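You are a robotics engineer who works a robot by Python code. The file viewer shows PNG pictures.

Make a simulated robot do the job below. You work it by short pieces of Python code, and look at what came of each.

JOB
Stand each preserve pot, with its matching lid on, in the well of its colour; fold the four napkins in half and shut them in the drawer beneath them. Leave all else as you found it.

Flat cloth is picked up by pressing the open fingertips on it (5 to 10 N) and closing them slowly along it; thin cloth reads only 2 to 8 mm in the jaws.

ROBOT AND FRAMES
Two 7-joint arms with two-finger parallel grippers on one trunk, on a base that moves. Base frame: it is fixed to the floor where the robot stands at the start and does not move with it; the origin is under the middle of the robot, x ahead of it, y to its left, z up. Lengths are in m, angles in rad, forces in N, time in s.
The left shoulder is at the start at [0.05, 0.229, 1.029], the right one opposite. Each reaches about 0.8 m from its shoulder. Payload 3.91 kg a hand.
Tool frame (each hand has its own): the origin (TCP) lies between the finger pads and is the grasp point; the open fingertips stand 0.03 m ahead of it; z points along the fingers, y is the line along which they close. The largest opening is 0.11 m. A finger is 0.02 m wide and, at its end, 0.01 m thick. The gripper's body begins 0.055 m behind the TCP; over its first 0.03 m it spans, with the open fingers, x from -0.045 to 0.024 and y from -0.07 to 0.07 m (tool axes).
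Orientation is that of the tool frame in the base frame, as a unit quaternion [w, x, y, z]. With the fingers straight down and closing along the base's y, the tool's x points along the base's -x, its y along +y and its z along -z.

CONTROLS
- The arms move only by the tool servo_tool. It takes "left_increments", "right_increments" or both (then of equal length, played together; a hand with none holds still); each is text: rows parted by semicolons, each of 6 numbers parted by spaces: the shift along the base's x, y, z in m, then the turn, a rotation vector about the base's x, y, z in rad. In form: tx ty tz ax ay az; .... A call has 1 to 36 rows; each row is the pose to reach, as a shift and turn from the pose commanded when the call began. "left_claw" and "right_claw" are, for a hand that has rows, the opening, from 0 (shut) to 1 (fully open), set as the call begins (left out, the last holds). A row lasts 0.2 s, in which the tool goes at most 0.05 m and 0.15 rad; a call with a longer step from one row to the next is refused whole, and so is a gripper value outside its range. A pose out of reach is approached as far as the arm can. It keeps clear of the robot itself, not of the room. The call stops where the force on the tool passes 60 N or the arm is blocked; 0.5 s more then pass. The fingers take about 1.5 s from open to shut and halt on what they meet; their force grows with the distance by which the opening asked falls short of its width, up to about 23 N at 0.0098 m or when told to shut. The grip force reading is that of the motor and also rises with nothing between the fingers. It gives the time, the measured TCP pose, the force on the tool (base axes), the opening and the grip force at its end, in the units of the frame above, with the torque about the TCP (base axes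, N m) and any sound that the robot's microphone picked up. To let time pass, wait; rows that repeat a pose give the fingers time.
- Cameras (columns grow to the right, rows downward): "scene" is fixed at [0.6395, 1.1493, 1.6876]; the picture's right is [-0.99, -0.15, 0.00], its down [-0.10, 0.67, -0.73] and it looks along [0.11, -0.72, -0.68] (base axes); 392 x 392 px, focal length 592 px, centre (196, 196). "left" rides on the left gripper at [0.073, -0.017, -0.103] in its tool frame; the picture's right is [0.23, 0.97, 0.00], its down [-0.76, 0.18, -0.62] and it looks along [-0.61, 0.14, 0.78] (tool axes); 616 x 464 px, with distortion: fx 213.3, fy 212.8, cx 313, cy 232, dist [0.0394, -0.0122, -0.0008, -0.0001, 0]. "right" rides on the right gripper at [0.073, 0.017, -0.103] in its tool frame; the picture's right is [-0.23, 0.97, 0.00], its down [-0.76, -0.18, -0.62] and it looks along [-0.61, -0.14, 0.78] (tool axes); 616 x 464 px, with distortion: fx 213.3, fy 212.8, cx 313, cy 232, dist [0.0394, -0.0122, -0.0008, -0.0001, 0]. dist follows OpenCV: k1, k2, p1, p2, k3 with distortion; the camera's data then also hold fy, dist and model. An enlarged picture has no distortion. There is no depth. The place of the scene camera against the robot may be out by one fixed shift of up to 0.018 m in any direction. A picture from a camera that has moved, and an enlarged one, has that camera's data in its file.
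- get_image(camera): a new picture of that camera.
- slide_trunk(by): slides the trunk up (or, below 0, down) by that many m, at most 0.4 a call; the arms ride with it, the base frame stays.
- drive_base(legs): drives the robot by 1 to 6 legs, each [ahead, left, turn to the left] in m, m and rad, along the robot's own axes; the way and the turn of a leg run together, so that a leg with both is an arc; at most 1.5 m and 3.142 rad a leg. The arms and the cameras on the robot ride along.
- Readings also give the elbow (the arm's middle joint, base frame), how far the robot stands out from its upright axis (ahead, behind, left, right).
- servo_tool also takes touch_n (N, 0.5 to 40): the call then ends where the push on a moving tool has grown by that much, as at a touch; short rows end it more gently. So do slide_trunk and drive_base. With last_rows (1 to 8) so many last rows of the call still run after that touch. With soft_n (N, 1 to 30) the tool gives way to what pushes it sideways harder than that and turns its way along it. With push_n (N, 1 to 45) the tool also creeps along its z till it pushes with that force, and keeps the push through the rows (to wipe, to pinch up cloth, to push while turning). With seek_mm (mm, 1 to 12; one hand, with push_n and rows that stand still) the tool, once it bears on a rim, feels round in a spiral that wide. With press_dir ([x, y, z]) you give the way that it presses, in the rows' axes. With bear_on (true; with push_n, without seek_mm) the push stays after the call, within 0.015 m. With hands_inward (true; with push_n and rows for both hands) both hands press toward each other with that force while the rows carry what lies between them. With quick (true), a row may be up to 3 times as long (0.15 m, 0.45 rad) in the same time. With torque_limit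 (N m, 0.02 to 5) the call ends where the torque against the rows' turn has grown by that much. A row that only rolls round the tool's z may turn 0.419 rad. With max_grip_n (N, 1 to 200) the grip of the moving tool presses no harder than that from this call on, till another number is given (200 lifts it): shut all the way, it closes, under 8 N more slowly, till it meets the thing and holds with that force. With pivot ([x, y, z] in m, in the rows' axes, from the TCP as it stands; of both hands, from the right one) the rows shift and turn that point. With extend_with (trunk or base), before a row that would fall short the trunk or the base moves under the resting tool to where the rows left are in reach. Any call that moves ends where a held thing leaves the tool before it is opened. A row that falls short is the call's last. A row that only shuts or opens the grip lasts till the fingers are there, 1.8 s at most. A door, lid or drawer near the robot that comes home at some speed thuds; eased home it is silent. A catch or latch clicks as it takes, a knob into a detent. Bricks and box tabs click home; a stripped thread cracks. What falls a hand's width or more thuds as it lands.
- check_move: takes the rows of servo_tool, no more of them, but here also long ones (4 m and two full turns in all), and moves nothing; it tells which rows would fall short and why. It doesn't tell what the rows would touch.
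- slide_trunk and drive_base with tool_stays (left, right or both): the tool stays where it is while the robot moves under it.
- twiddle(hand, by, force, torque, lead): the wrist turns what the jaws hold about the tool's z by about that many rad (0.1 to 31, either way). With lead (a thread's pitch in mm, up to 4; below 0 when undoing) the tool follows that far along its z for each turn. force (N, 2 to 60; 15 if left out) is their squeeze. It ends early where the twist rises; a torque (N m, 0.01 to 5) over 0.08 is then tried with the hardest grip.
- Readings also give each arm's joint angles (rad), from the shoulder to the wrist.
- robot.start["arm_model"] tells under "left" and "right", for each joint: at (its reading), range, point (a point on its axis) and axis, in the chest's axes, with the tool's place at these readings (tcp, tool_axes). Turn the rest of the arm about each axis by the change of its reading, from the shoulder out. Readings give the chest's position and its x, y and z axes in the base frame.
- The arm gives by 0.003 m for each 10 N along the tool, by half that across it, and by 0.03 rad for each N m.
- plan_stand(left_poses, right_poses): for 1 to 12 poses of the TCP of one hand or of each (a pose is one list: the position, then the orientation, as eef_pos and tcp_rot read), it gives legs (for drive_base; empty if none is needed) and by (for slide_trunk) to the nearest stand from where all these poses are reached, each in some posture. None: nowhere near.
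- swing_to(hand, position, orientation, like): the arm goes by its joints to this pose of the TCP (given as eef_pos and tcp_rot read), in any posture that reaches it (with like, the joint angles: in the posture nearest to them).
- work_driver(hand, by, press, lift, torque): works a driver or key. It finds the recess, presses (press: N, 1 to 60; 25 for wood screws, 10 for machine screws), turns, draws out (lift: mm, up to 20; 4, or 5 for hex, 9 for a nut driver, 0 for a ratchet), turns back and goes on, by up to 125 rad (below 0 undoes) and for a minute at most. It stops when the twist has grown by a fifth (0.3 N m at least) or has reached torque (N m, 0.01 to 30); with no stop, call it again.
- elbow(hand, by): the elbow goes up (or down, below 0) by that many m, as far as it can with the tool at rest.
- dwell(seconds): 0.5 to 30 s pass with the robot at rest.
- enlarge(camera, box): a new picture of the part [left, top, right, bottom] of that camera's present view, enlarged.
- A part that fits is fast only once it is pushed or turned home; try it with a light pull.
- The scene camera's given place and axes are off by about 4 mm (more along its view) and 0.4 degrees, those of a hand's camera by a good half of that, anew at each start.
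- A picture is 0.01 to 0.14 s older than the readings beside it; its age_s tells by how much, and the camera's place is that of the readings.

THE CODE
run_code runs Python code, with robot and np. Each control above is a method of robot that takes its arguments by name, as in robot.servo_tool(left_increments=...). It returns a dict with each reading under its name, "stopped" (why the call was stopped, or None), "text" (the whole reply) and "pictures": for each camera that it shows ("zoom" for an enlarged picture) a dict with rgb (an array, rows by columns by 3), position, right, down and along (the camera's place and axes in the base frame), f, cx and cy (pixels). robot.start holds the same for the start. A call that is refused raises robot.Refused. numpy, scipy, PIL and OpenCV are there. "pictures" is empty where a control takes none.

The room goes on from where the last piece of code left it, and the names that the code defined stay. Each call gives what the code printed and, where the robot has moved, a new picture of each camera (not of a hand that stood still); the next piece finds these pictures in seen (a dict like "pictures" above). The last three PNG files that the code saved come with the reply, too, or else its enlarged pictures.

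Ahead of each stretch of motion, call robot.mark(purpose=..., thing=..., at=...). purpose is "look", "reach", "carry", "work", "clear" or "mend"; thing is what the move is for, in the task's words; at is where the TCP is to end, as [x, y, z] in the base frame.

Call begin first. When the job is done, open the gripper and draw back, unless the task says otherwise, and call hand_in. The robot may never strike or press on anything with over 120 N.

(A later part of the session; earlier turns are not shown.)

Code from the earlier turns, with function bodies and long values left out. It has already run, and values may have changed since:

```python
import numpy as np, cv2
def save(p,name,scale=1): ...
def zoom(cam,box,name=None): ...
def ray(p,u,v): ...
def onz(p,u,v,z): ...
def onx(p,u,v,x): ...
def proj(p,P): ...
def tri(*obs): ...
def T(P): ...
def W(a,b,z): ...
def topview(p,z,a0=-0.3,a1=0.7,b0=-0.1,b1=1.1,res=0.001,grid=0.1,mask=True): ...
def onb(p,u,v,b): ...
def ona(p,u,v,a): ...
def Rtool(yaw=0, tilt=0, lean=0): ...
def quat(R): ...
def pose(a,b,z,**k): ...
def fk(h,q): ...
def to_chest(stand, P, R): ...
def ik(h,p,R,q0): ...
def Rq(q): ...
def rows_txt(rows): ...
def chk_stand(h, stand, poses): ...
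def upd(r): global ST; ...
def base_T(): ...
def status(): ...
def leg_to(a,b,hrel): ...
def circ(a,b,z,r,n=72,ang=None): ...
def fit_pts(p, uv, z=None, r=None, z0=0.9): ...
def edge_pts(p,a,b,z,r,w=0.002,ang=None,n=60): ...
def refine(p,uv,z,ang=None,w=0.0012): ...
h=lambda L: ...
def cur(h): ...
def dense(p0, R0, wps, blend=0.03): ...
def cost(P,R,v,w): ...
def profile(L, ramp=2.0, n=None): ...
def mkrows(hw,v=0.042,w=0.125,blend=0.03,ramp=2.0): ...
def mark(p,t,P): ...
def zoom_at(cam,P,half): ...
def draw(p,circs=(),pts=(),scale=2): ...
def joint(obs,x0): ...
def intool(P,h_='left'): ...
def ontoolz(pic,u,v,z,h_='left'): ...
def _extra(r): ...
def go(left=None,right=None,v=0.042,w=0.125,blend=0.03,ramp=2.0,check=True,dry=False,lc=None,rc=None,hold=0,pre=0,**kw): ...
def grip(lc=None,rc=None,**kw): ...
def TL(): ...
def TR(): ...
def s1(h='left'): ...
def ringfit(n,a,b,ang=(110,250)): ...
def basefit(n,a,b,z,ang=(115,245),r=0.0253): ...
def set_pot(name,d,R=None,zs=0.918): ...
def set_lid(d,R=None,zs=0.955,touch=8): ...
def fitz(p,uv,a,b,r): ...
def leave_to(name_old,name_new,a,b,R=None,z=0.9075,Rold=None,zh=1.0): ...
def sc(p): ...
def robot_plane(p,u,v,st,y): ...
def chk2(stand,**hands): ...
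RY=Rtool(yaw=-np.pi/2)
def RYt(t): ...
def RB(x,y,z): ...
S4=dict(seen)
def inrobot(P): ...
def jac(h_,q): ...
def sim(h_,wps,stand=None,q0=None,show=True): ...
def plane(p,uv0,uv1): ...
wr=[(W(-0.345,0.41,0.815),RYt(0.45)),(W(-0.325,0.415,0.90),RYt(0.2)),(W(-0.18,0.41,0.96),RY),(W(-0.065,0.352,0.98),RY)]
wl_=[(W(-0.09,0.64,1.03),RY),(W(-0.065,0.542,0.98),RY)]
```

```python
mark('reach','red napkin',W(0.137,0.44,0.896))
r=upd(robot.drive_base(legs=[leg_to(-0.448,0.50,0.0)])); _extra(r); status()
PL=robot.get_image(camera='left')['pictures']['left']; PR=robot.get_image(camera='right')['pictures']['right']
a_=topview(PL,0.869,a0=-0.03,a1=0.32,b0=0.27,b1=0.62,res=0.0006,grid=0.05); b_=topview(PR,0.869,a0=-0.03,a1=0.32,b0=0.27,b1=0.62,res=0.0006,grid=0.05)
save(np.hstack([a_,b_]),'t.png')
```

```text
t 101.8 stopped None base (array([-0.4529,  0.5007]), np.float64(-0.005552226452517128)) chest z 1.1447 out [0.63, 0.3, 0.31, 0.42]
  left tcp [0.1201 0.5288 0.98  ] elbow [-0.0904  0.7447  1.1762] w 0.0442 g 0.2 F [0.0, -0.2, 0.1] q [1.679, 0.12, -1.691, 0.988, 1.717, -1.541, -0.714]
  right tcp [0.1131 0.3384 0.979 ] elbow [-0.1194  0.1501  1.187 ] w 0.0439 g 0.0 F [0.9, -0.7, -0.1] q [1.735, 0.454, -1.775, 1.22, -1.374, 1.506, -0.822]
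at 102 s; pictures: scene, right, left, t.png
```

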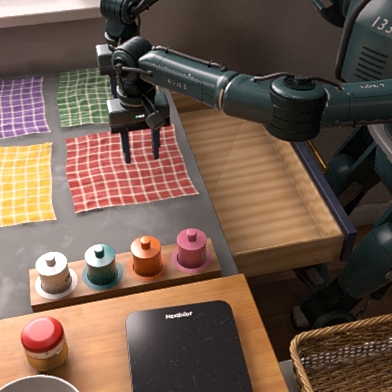

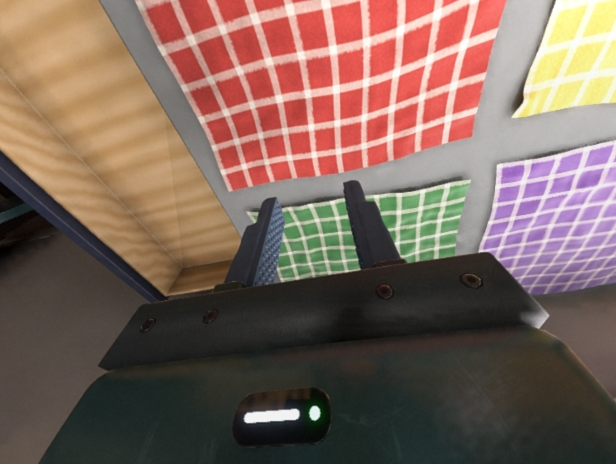

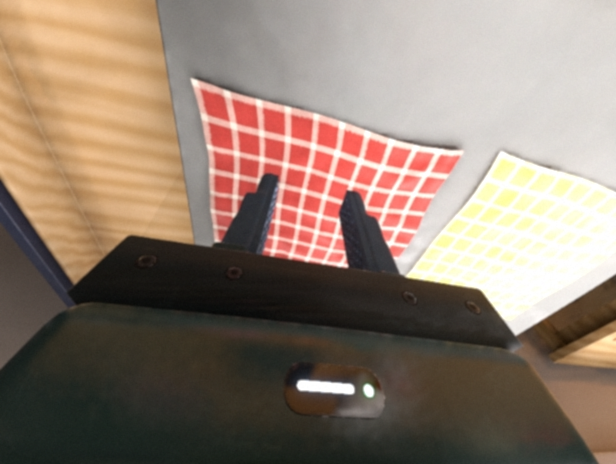

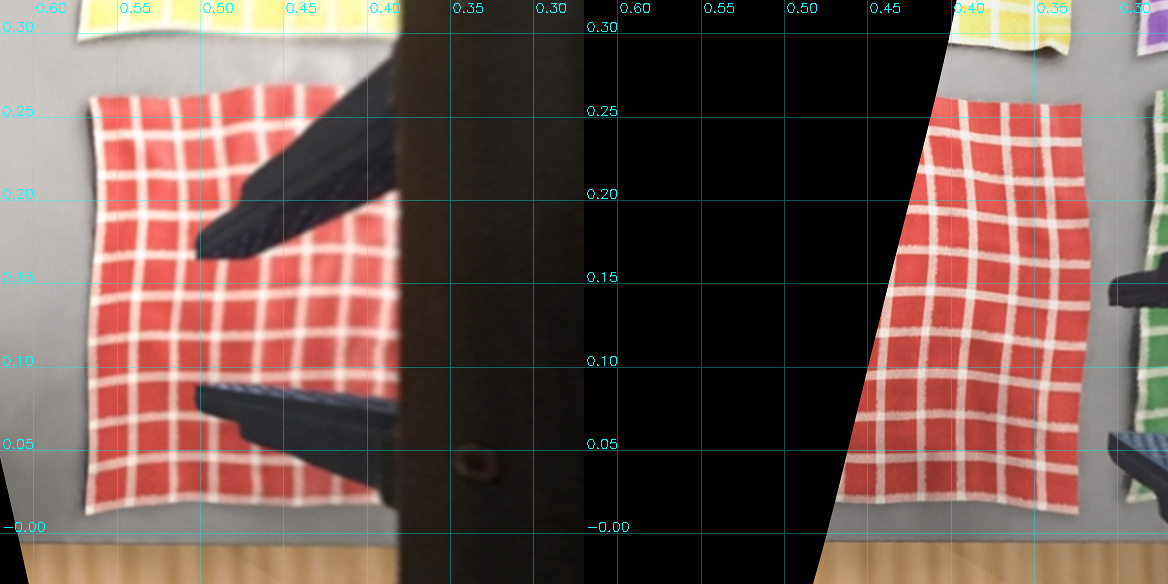

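```python
def still(n): return rows_txt([np.zeros(6)]*n)
def both_still(n,**kw):
    r=upd(robot.servo_tool(left_increments=still(n),right_increments=still(n),**kw)); _extra(r); s1('left'); s1('right'); return r
mark('reach','red napkin',W(0.137,0.44,0.897))
go(left=[(W(0.138,0.536,0.94),RY),(W(0.138,0.536,0.903),RY)],right=[(W(0.1355,0.347,0.94),RY),(W(0.1355,0.347,0.903),RY)],v=0.03,blend=0.02); s1('left'); s1('right')
mark('work','red napkin',W(0.137,0.44,0.897))
both_still(5,push_n=7)
nl=zoom('left',[200,90,430,260]); nr=zoom('right',[200,90,430,260]); save(np.hstack([nl['rgb'],nr['rgb']]),'n0.png')
```

```text
103.2 left [0.1377 0.5359 0.9031] w 0.0442 g 0.0 F [0.0, -0.1, 0.4] M [0.01, 0.0, 0.0] elb [-0.0882  0.7318  1.1309]
103.2 right [0.136  0.3472 0.9031] w 0.0439 g 0.0 F [0.0, -0.9, -0.1] M [0.11, 0.01, 0.02] elb [-0.1061  0.1772  1.1469]
104.7 left [0.1378 0.536  0.8928] w 0.0442 g 0.0 F [-1.1, 0.3, 7.7] M [0.01, 0.04, -0.01] elb [-0.0879  0.7296  1.1249]
104.7 right [0.1358 0.3468 0.8884] w 0.0439 g 0.0 F [0.2, -0.6, 0.3] M [0.06, 0.03, 0.01] elb [-0.1055  0.1791  1.1389]
at 105 s; pictures: scene, right, left, n0.png
```

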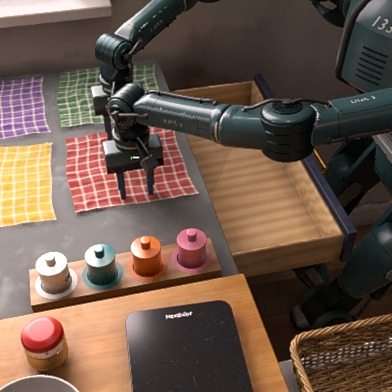

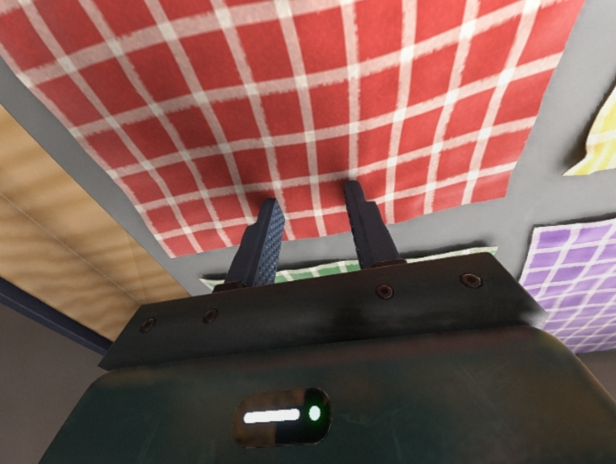

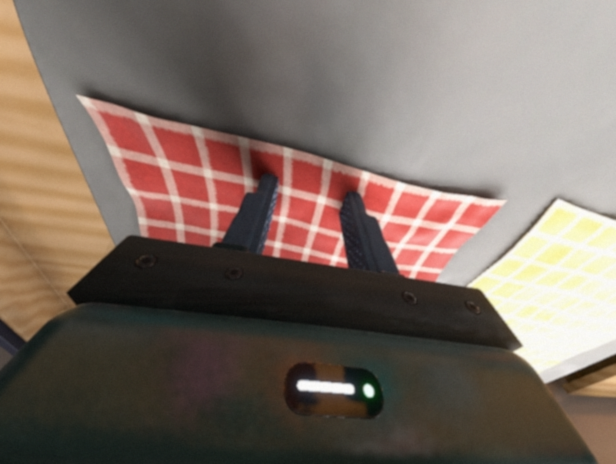

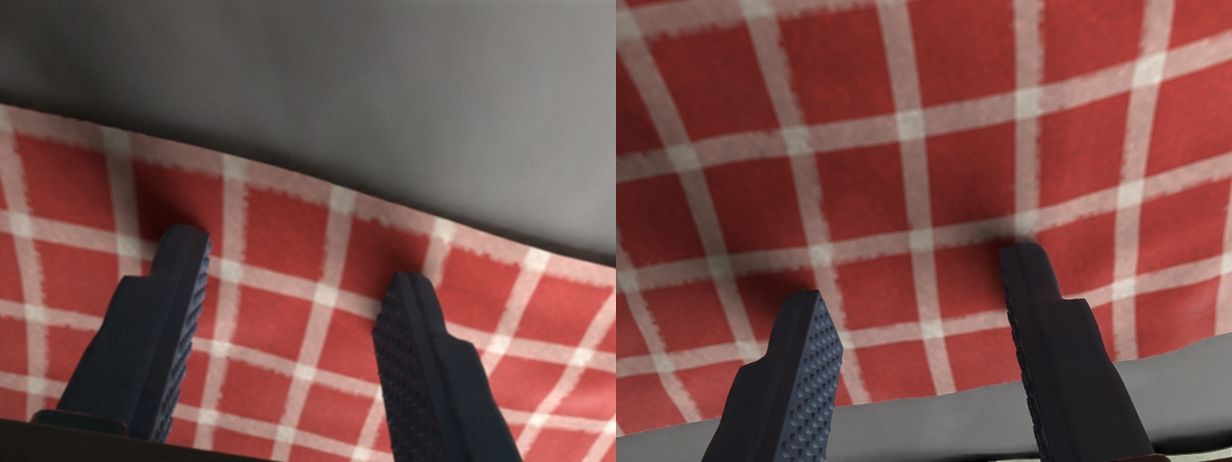

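```python
PL=seen['left']; PR=seen['right']
for z in(0.864,0.867): print(T(onz(PL,77,96,z)),T(onz(PL,505,201,z)),'tips',T(onz(nl,210,235,0.863)),T(onz(nl,397,273,0.863)))
for z in(0.858,0.861): print(T(onz(PR,171,258,z)),T(onz(PR,506,198,z)),'tips',T(onz(nr,818-616,291,0.8584)),T(onz(nr,1002-616,248,0.8584)))
both_still(3,push_n=7)
```

```text
[0.0073 0.5667 0.864 ] [0.2691 0.5639 0.864 ] tips [0.1128 0.5461 0.863 ] [0.1607 0.5465 0.863 ]
[0.0098 0.5676 0.867 ] [0.2657 0.5649 0.867 ] tips [0.1128 0.5461 0.863 ] [0.1607 0.5465 0.863 ]
[0.0013 0.316  0.858 ] [0.2671 0.3141 0.858 ] tips [0.1105 0.352  0.8584] [0.1593 0.353  0.8584]
[0.0047 0.3183 0.861 ] [0.2646 0.3164 0.861 ] tips [0.1105 0.352  0.8584] [0.1593 0.353  0.8584]
105.7 left [0.1376 0.536  0.8928] w 0.0442 g 0.0 F [0.1, 0.6, 7.4] M [0.0, 0.08, -0.01] elb [-0.0879  0.7296  1.1249]
105.7 right [0.1359 0.3467 0.8861] w 0.0439 g 0.1 F [0.7, -0.8, 7.8] M [-0.09, 0.2, 0.02] elb [-0.1049  0.1799  1.137 ]
at 106 s; pictures: scene
```

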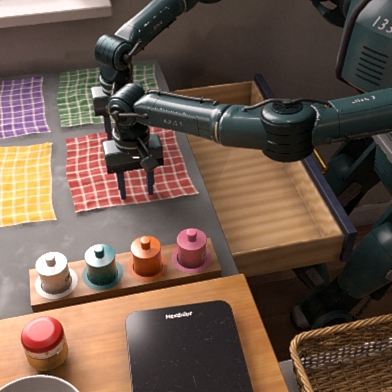

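```python
both_still(8,push_n=7,left_claw=0.0,right_claw=0.0,max_grip_n=7.5)
nl=zoom('left',[200,90,430,260]); nr=zoom('right',[200,90,430,260]); save(np.hstack([nl['rgb'],nr['rgb']]),'n0.png')
zoom('scene',[55,110,205,230],'n1.png');
```

```text
111.2 left [0.1377 0.5353 0.8931] w 0.002 g 8.3 F [-0.3, -1.1, 8.4] M [0.02, 0.01, -0.01] elb [-0.0884  0.7288  1.124 ]
111.2 right [0.1351 0.3482 0.886 ] w 0.002 g 7.6 F [-1.1, 0.0, 5.3] M [0.03, 0.11, 0.03] elb [-0.1053  0.1792  1.1371]
at 111 s; pictures: scene, right, left, n0.png, n1.png
```

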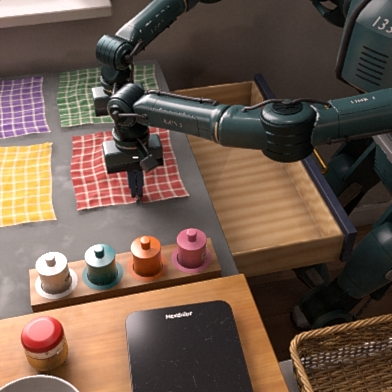

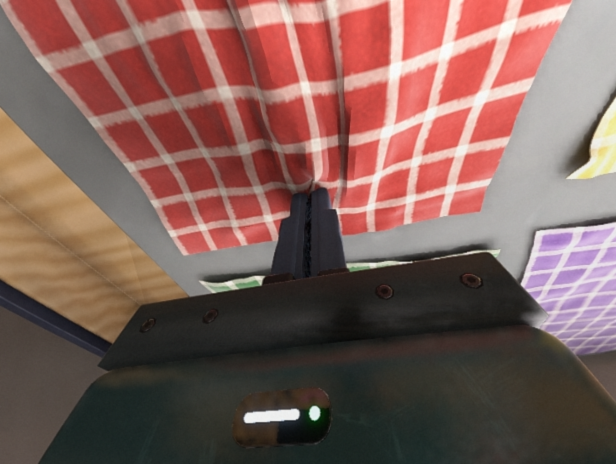

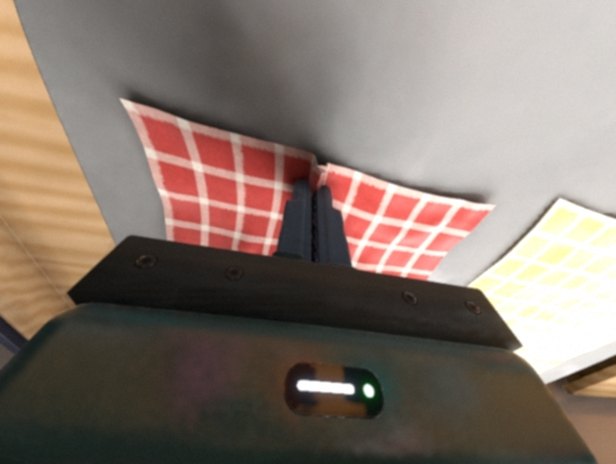

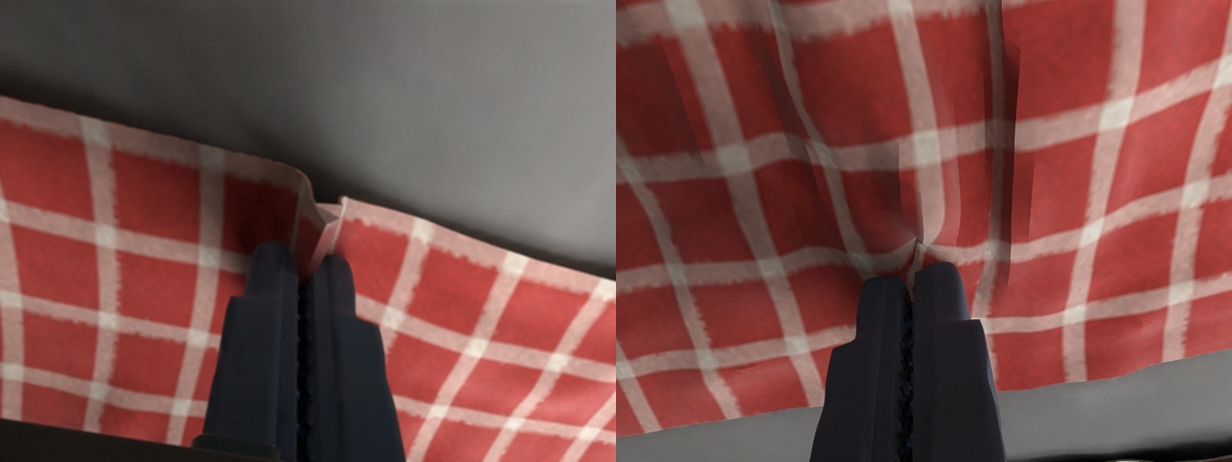

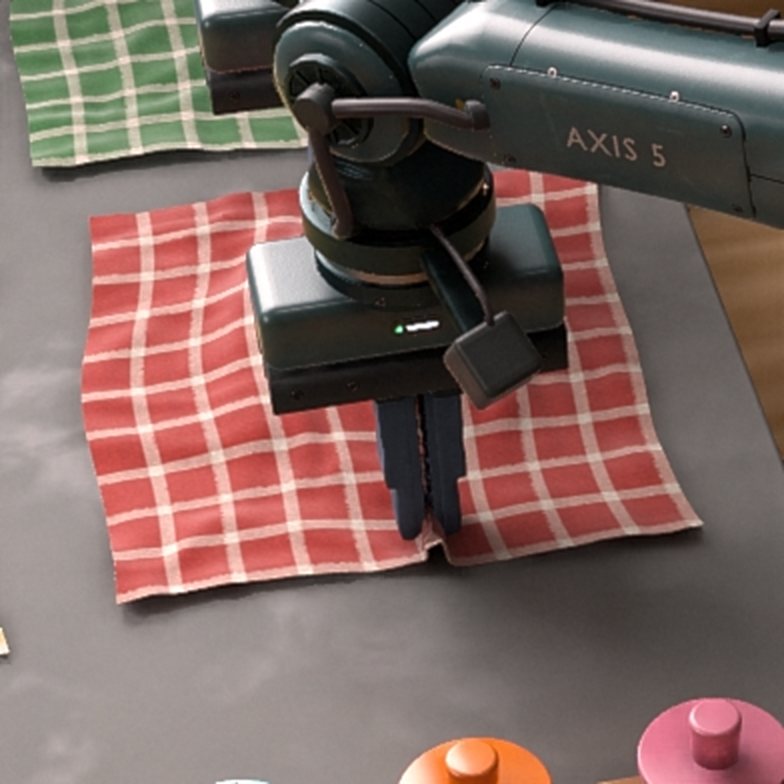

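```python
DZ=-0.0067   # right arm reads this much lower at the same true height
def pair(a,c,z,t=0,sep=0.188,da=-0.002): 
    return (W(a,c+sep/2,z),RYt(t)),(W(a+da,c-sep/2,z+DZ),RYt(t))
def go2(seq,**kw):
    ps=[pair(*s) for s in seq]
    return go(left=[p[0] for p in ps],right=[p[1] for p in ps],**kw)
seq=[(0.1377,0.4415,1.03),(-0.055,0.55,1.03),(-0.055,0.55,0.93)]
sim('right',[pair(*s)[1] for s in seq+[(-0.055,0.55,0.88),(-0.16,0.55,0.79,0.3)]])
sim('left',[pair(*s)[0] for s in seq+[(-0.055,0.55,0.88),(-0.16,0.55,0.79,0.3)]])
go2(seq+[(-0.055,0.55,0.88),(-0.16,0.55,0.79,0.3)],dry=True)
mark('work','red napkin',W(0.1377,0.4415,1.03))
go2(seq[:1],v=0.022,max_grip_n=16); s1('left'); s1('right')
zoom('scene',[55,70,215,230],'n1.png');
```

```text
[0.1357 0.3475 1.0233] elbow [-0.1129  0.1787  1.2026] min b 0.175 [ 1.78  0.36 -1.73  1.04 -1.36  1.59 -0.91]
[-0.057   0.456   1.0233] elbow [-0.125   0.1634  1.2293] min b 0.150 [ 1.87  0.41 -1.69  1.85 -1.3   1.5  -0.16]
[-0.057   0.456   0.9233] elbow [-0.1129  0.1684  1.1809] min b 0.164 [ 1.71  0.39 -1.83  1.87 -1.5   1.34 -0.12]
[-0.057   0.456   0.8733] elbow [-0.1088  0.1743  1.1546] min b 0.169 [ 1.63  0.37 -1.9   1.84 -1.6   1.26 -0.11]
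[-0.162   0.456   0.7833] elbow [-0.1043  0.2081  1.0913] min b 0.174 [ 1.43  0.25 -2.15  2.18 -2.34  1.32  0.58]
[0.1377 0.5355 1.03  ] elbow [-0.0943  0.7248  1.1927] min b 0.725 [ 1.73  0.06 -1.62  0.8   1.71 -1.65 -0.82]
[-0.055  0.644  1.03 ] elbow [-0.1644  0.9232  1.1983] min b 0.739 [ 1.8   0.74 -1.58  2.    1.78 -1.63 -0.31]
[-0.055  0.644  0.93 ] elbow [-0.1592  0.924   1.1538] min b 0.923 [ 1.62  0.75 -1.71  2.02  1.56 -1.46 -0.29]
[-0.055  0.644  0.88 ] elbow [-0.1566  0.9203  1.1308] min b 0.920 [ 1.53  0.73 -1.77  2.    1.45 -1.37 -0.28]
[-0.16   0.644  0.79 ] elbow [-0.1764  0.9277  1.063 ] min b 0.922 [ 1.26  0.76 -2.03  2.37  0.61 -1.37  0.26]
17 every row is in reach
113.5 left [0.138  0.5359 1.0255] w 0.002 g 14.4 F [1.0, -2.8, -0.2] M [-0.05, -0.05, 0.0] elb [-0.0908  0.7307  1.1899]
113.5 right [0.1363 0.3469 1.0197] w 0.002 g 13.4 F [-1.0, 2.5, 0.0] M [0.09, 0.06, 0.01] elb [-0.1108  0.1757  1.2   ]
at 113 s; pictures: scene, right, left, n1.png
```

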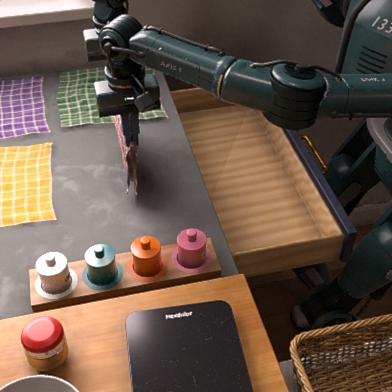

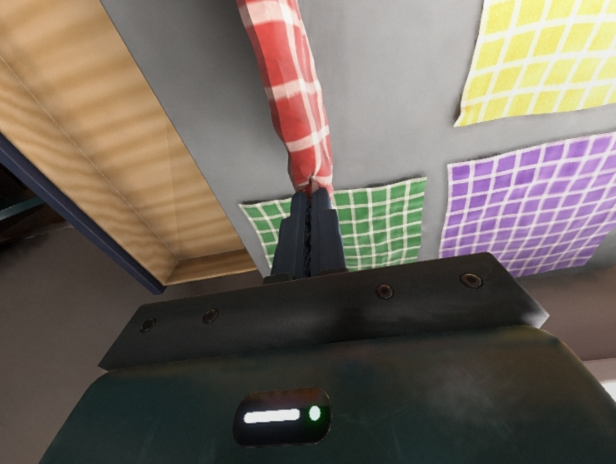

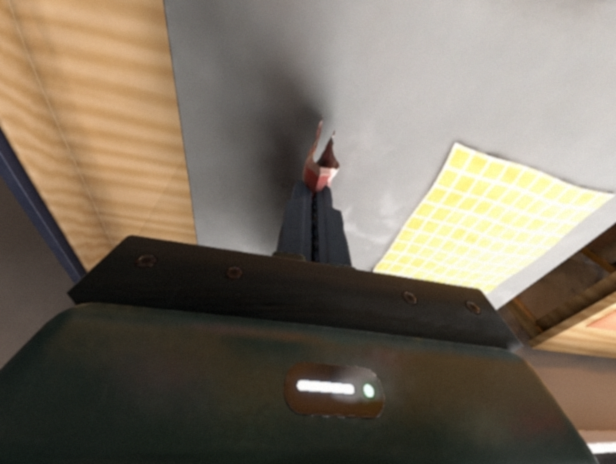

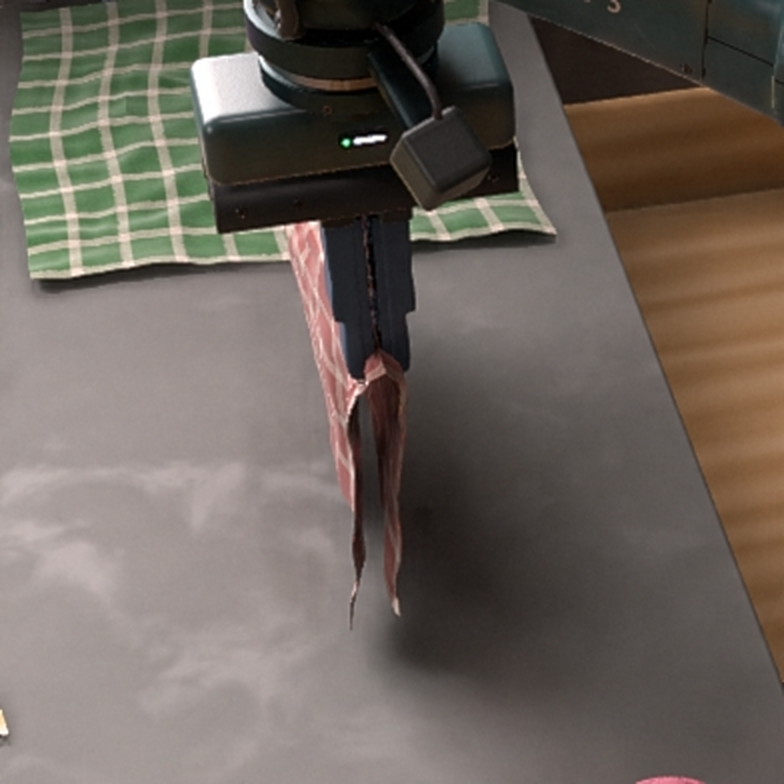

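```python
zz=sc(robot.enlarge(camera='scene',box=[55,70,215,230])['pictures']['zoom']); PL=seen['left']
for s_,l_ in (((351,628),(334,131)),((398,615),(321,121))):
    X,res=tri((zz,s_[0]/2,s_[1]/2),(PL,)+l_); print(T(X),res,'below tips',TL()[2]-0.03-X[2])
SEP=0.1865
mark('carry','red napkin',W(-0.155,0.55,0.789))
go2([(-0.045,0.55,1.025,0,SEP),(-0.045,0.55,0.897,0,SEP)],v=0.028,ramp=3,blend=0.025); s1('left'); s1('right')
zoom('scene',[150,100,310,260],'n1.png');
```

```text
[0.1586 0.5555 0.8786] [0.0012, 0.0012] below tips 0.11688374350267428
[0.1407 0.5641 0.8899] [0.0003, 0.0003] below tips 0.10562594832131988
118.5 left [-0.0453  0.6435  0.896 ] w 0.002 g 14.2 F [0.1, -0.6, 0.0] M [0.0, -0.02, -0.01] elb [-0.1522  0.9181  1.1381]
118.5 right [-0.0467  0.4562  0.8893] w 0.002 g 13.5 F [0.2, -0.1, 0.0] M [0.07, 0.08, 0.02] elb [-0.1068  0.1754  1.163 ]
at 119 s; pictures: scene, right, left, n1.png
```

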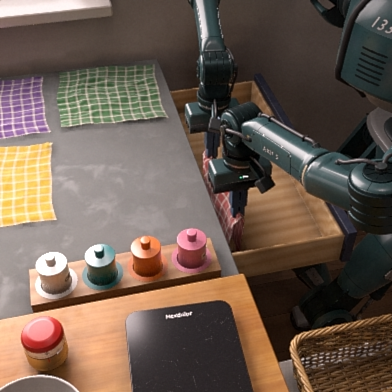

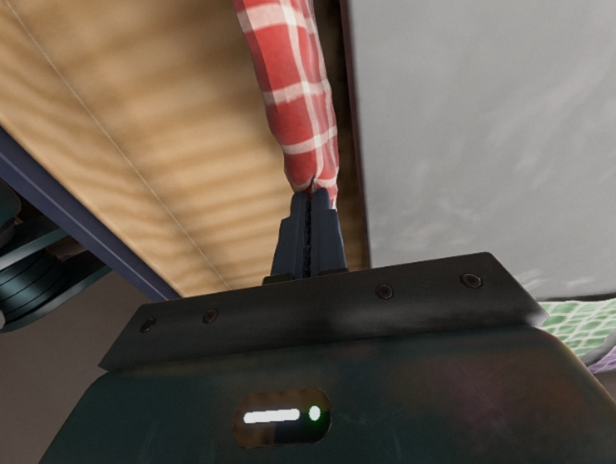

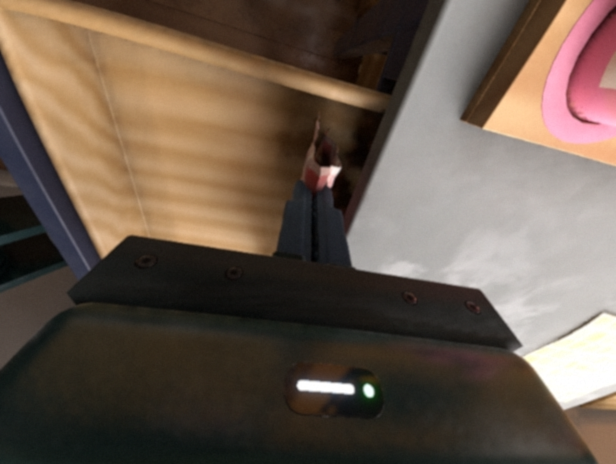

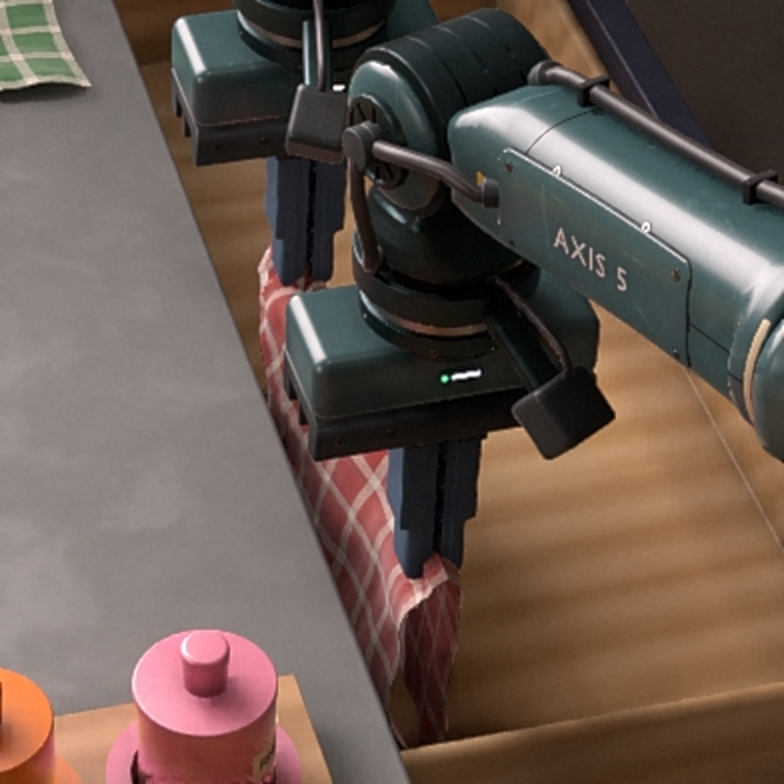

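```python
mark('carry','red napkin',W(-0.165,0.55,0.791))
go2([(-0.072,0.55,0.878,0,SEP),(-0.125,0.55,0.828,0,SEP),(-0.165,0.55,0.791,0,SEP)],v=0.018,ramp=1.5,blend=0.02); s1('left'); s1('right')
zoom('scene',[170,120,330,280],'n1.png');
```

```text
121.2 left [-0.1649  0.6432  0.7915] w 0.002 g 14.0 F [0.0, -0.1, 0.1] M [0.0, -0.02, -0.01] elb [-0.1704  0.929   1.0761]
121.2 right [-0.1672  0.4564  0.7851] w 0.002 g 13.2 F [0.2, -0.3, 0.4] M [0.06, 0.05, 0.01] elb [-0.1073  0.1873  1.0949]
at 121 s; pictures: scene, right, left, n1.png
```

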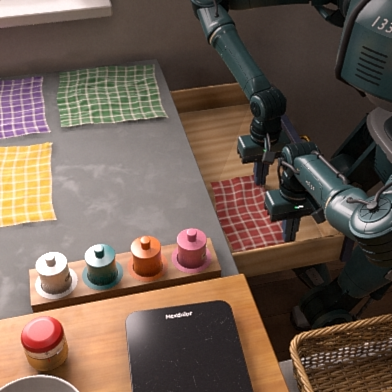

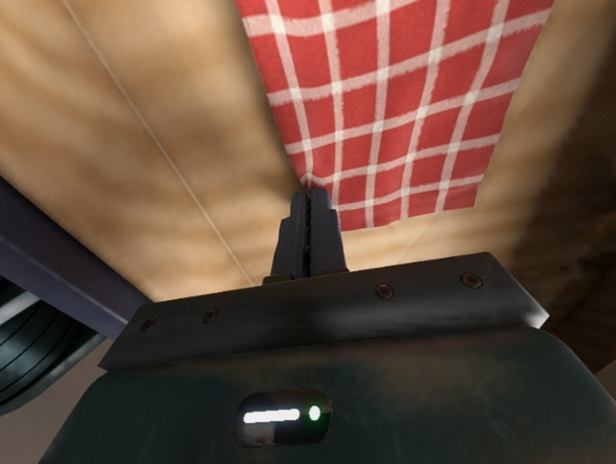

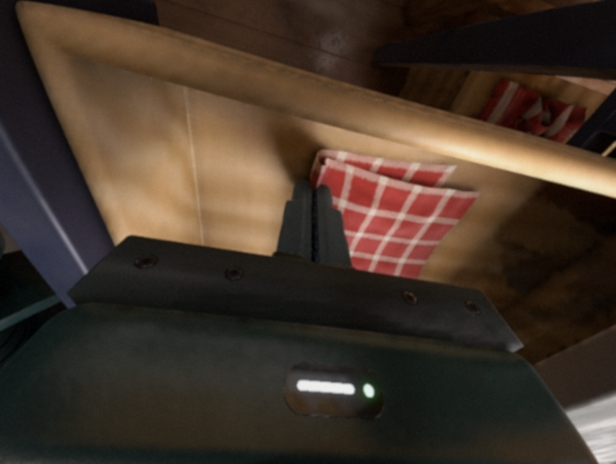

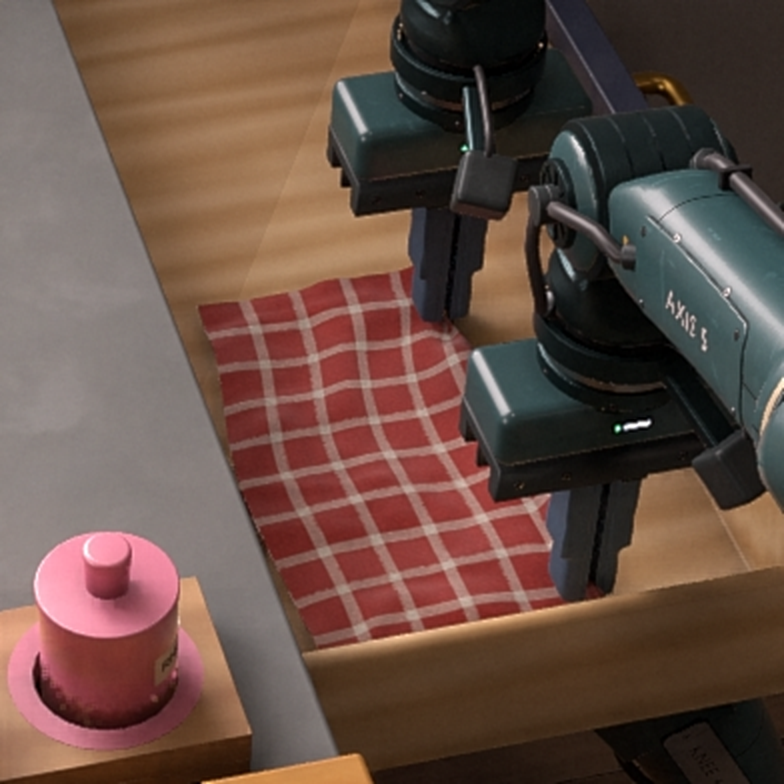

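```python
nl=zoom('left',[290,120,500,280]); save(nl,'n0.png',2)
PL=seen['left']; PR=seen['right']
for z in (0.75,0.755): print(z,T(onz(PL,479,193,z)),T(onz(PL,457,166,z)),'right',T(onz(PR,475,206,z+DZ)))
zz=sc(robot.enlarge(camera='scene',box=[170,120,330,280])['pictures']['zoom']); print(tri((zz,199/2,304/2),(PR,475,206)),T(tri((zz,199/2,304/2),(PR,475,206))[0]))
nr=zoom('right',[290,100,540,260]); save(nr,'n1.png',2)
```

```text
0.75 [-0.0442  0.6687  0.75  ] [-0.0729  0.6833  0.75  ] right [-0.047   0.4127  0.7433]
0.755 [-0.0489  0.6704  0.755 ] [-0.0767  0.6844  0.755 ] right [-0.0505  0.4167  0.7483]
(array([0.7549, 0.0883, 0.7556]), [0.0031, 0.0031]) [-0.0535  0.4186  0.7556]
at 121 s; pictures: n0.png, n1.png
```

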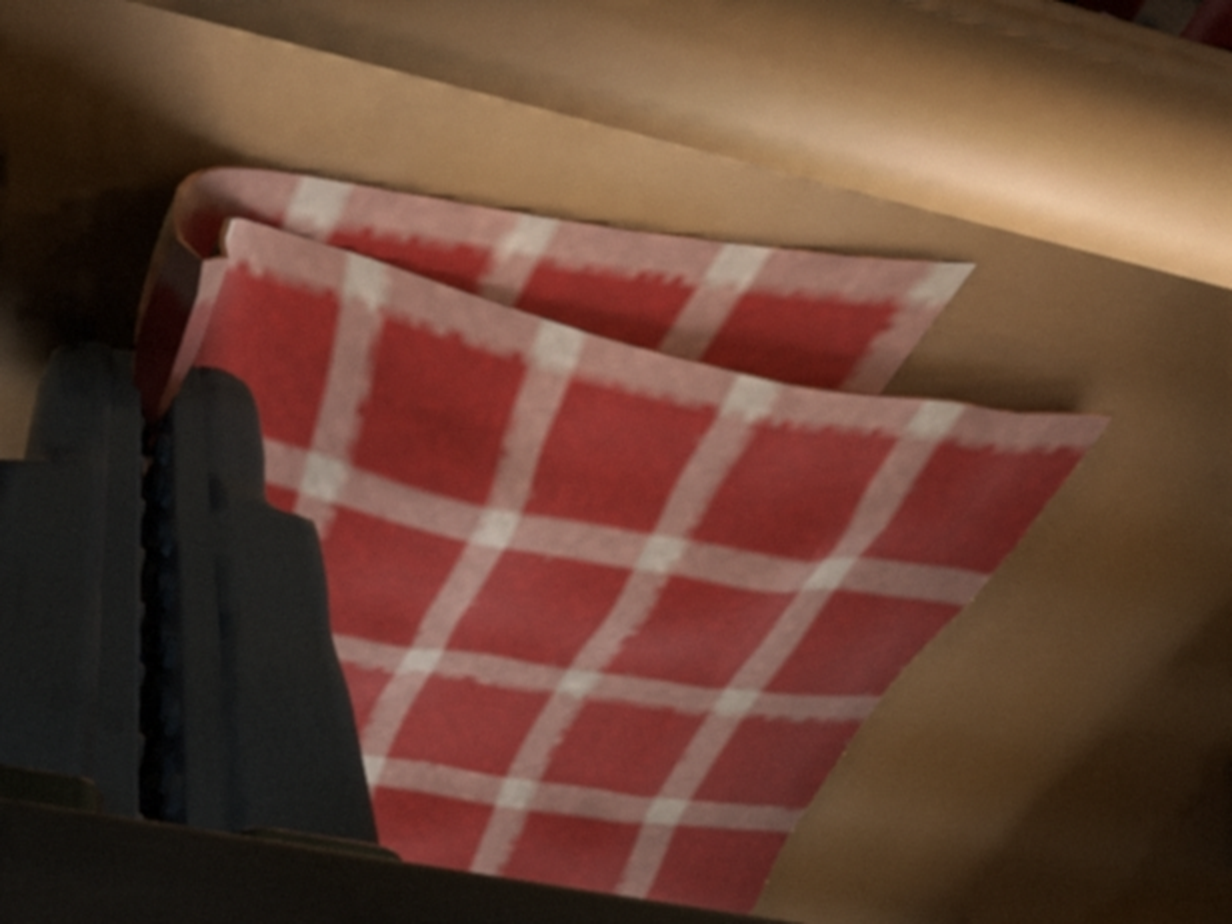

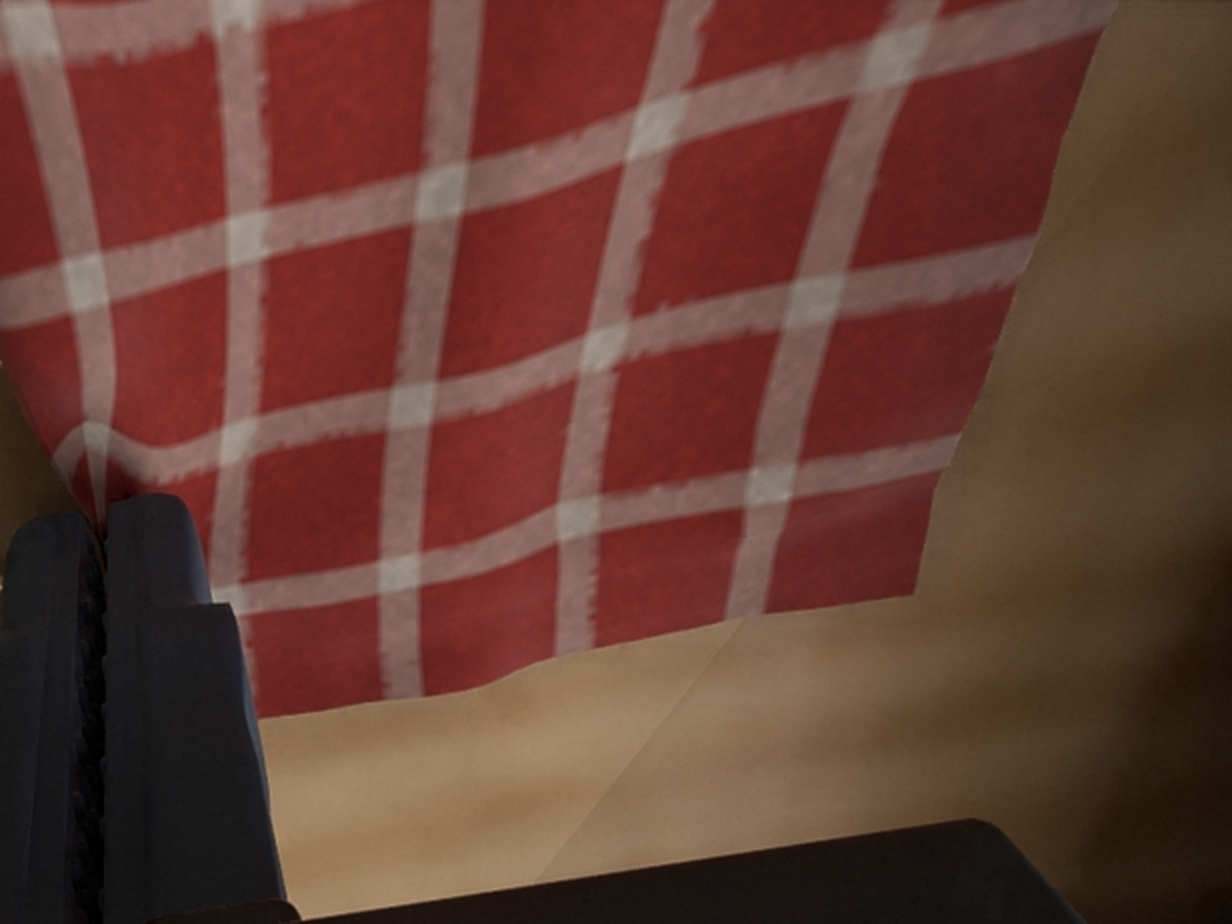

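```python
mark('work','red napkin',W(-0.177,0.55,0.781))
go2([(-0.168,0.55,0.782,-0.04,SEP),(-0.177,0.55,0.781,-0.08,SEP)],v=0.006,ramp=1,blend=0.004,touch_n=4); s1('left'); s1('right')
nl=zoom('left',[290,120,520,290]); save(nl,'n0.png',2)
```

```text
>> ["stopped in row 5 (right hand): the force on the tool changed by as much as was asked; the commanded pose now lies on the row's line, as far along as the tool got"]
122.6 left [-0.169   0.6436  0.7827] w 0.002 g 14.4 F [-0.1, -0.3, 0.5] M [0.02, -0.01, -0.02] elb [-0.1707  0.9279  1.0721]
122.6 right [-0.1713  0.4574  0.7772] w 0.002 g 14.1 F [-0.2, -1.0, 4.3] M [0.07, -0.04, 0.0] elb [-0.1072  0.1882  1.0919]
at 123 s; pictures: scene, right, left, n0.png
```

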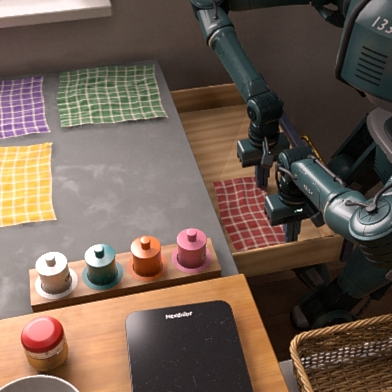

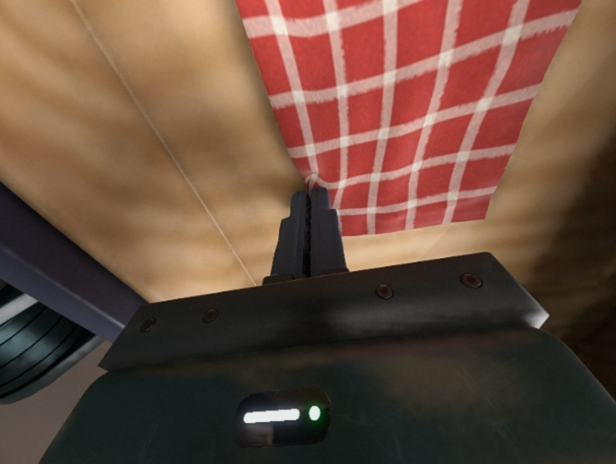

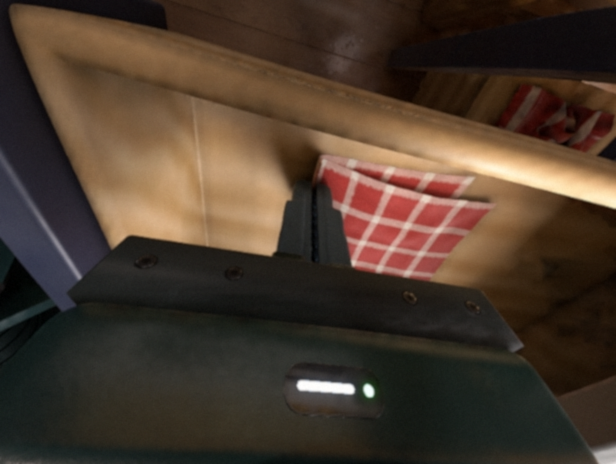

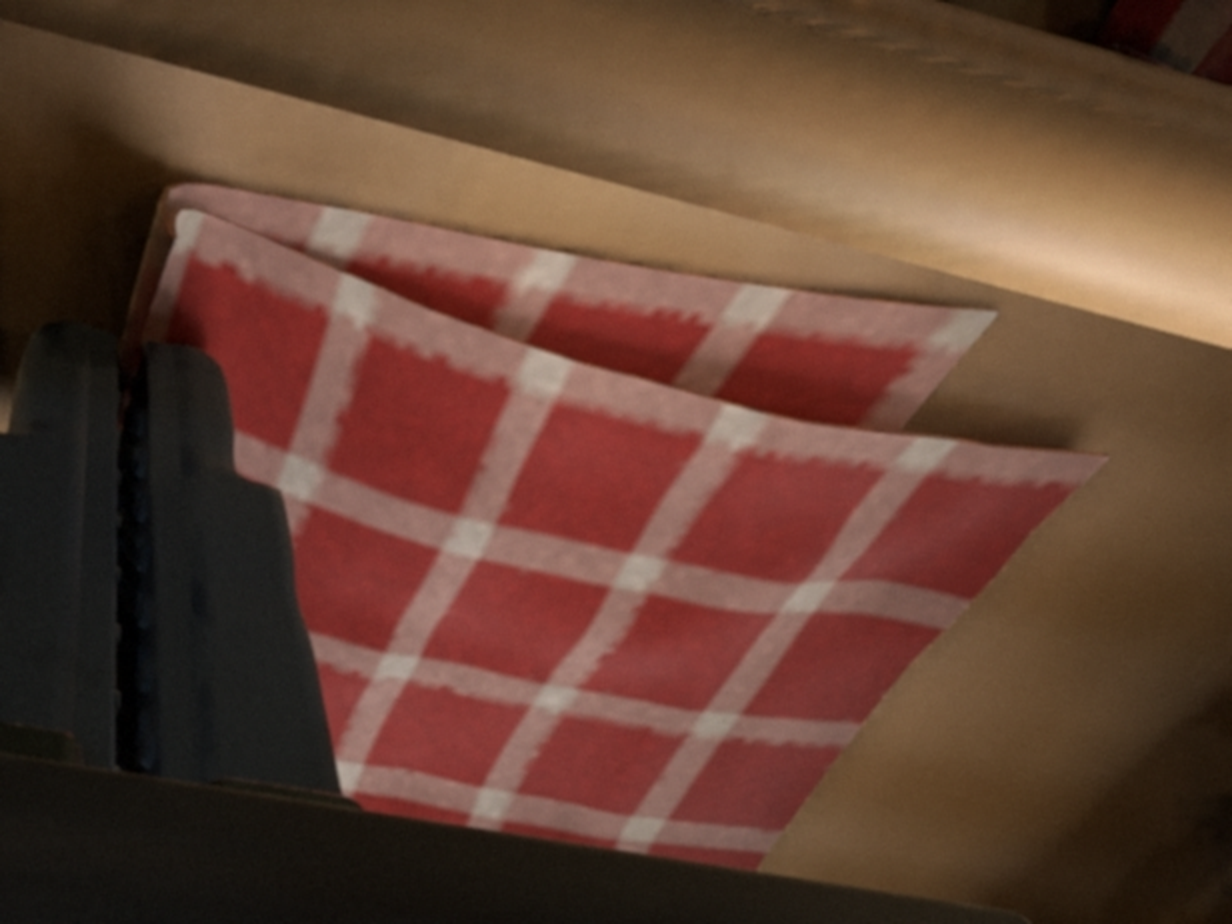

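```python
print(T(onz(nl,1108/2,458/2,0.757)),T(onz(nl,996/2,311/2,0.753)))
pl_,pr_=TL(),TR(); Rl,Rr=cur('left')[1],cur('right')[1]
mark('clear','red napkin',W(-0.165,0.55,0.90))
go(left=[(W(pl_[0]-0.001,pl_[1],pl_[2]+0.003),Rl)],right=[(W(pr_[0]-0.001,pr_[1],pr_[2]+0.004),Rr)],lc=0.2,rc=0.2,hold=2,max_grip_n=200); s1('left'); s1('right')
go2([(-0.168,0.55,0.84,0,0.19),(-0.13,0.55,0.92,0,0.19)],v=0.03)
PL=robot.get_image(camera='left')['pictures']['left']; PR=robot.get_image(camera='right')['pictures']['right']
a_=topview(PL,0.756,a0=-0.25,a1=0.02,b0=0.37,b1=0.72,res=0.0006,grid=0.05); b_=topview(PR,0.756+DZ,a0=-0.25,a1=0.02,b0=0.37,b1=0.72,res=0.0006,grid=0.05)
save(np.hstack([a_,b_]),'t.png')
nl=zoom('left',[200,70,440,250]); save(nl,'n0.png',2)
zoom('scene',[180,130,320,270],'n1.png');
```

```text
[-0.0536  0.6719  0.757 ] [-0.0756  0.684   0.753 ]
123.2 left [-0.1697  0.6438  0.7851] w 0.0221 g 0.1 F [-0.2, 0.2, -0.1] M [-0.04, -0.03, -0.01] elb [-0.1701  0.9275  1.073 ]
123.2 right [-0.1716  0.4569  0.7786] w 0.0218 g 0.1 F [0.1, -0.3, 0.4] M [0.03, 0.02, 0.0] elb [-0.107   0.1882  1.093 ]
at 125 s; pictures: scene, right, left, t.png, n0.png, n1.png
```

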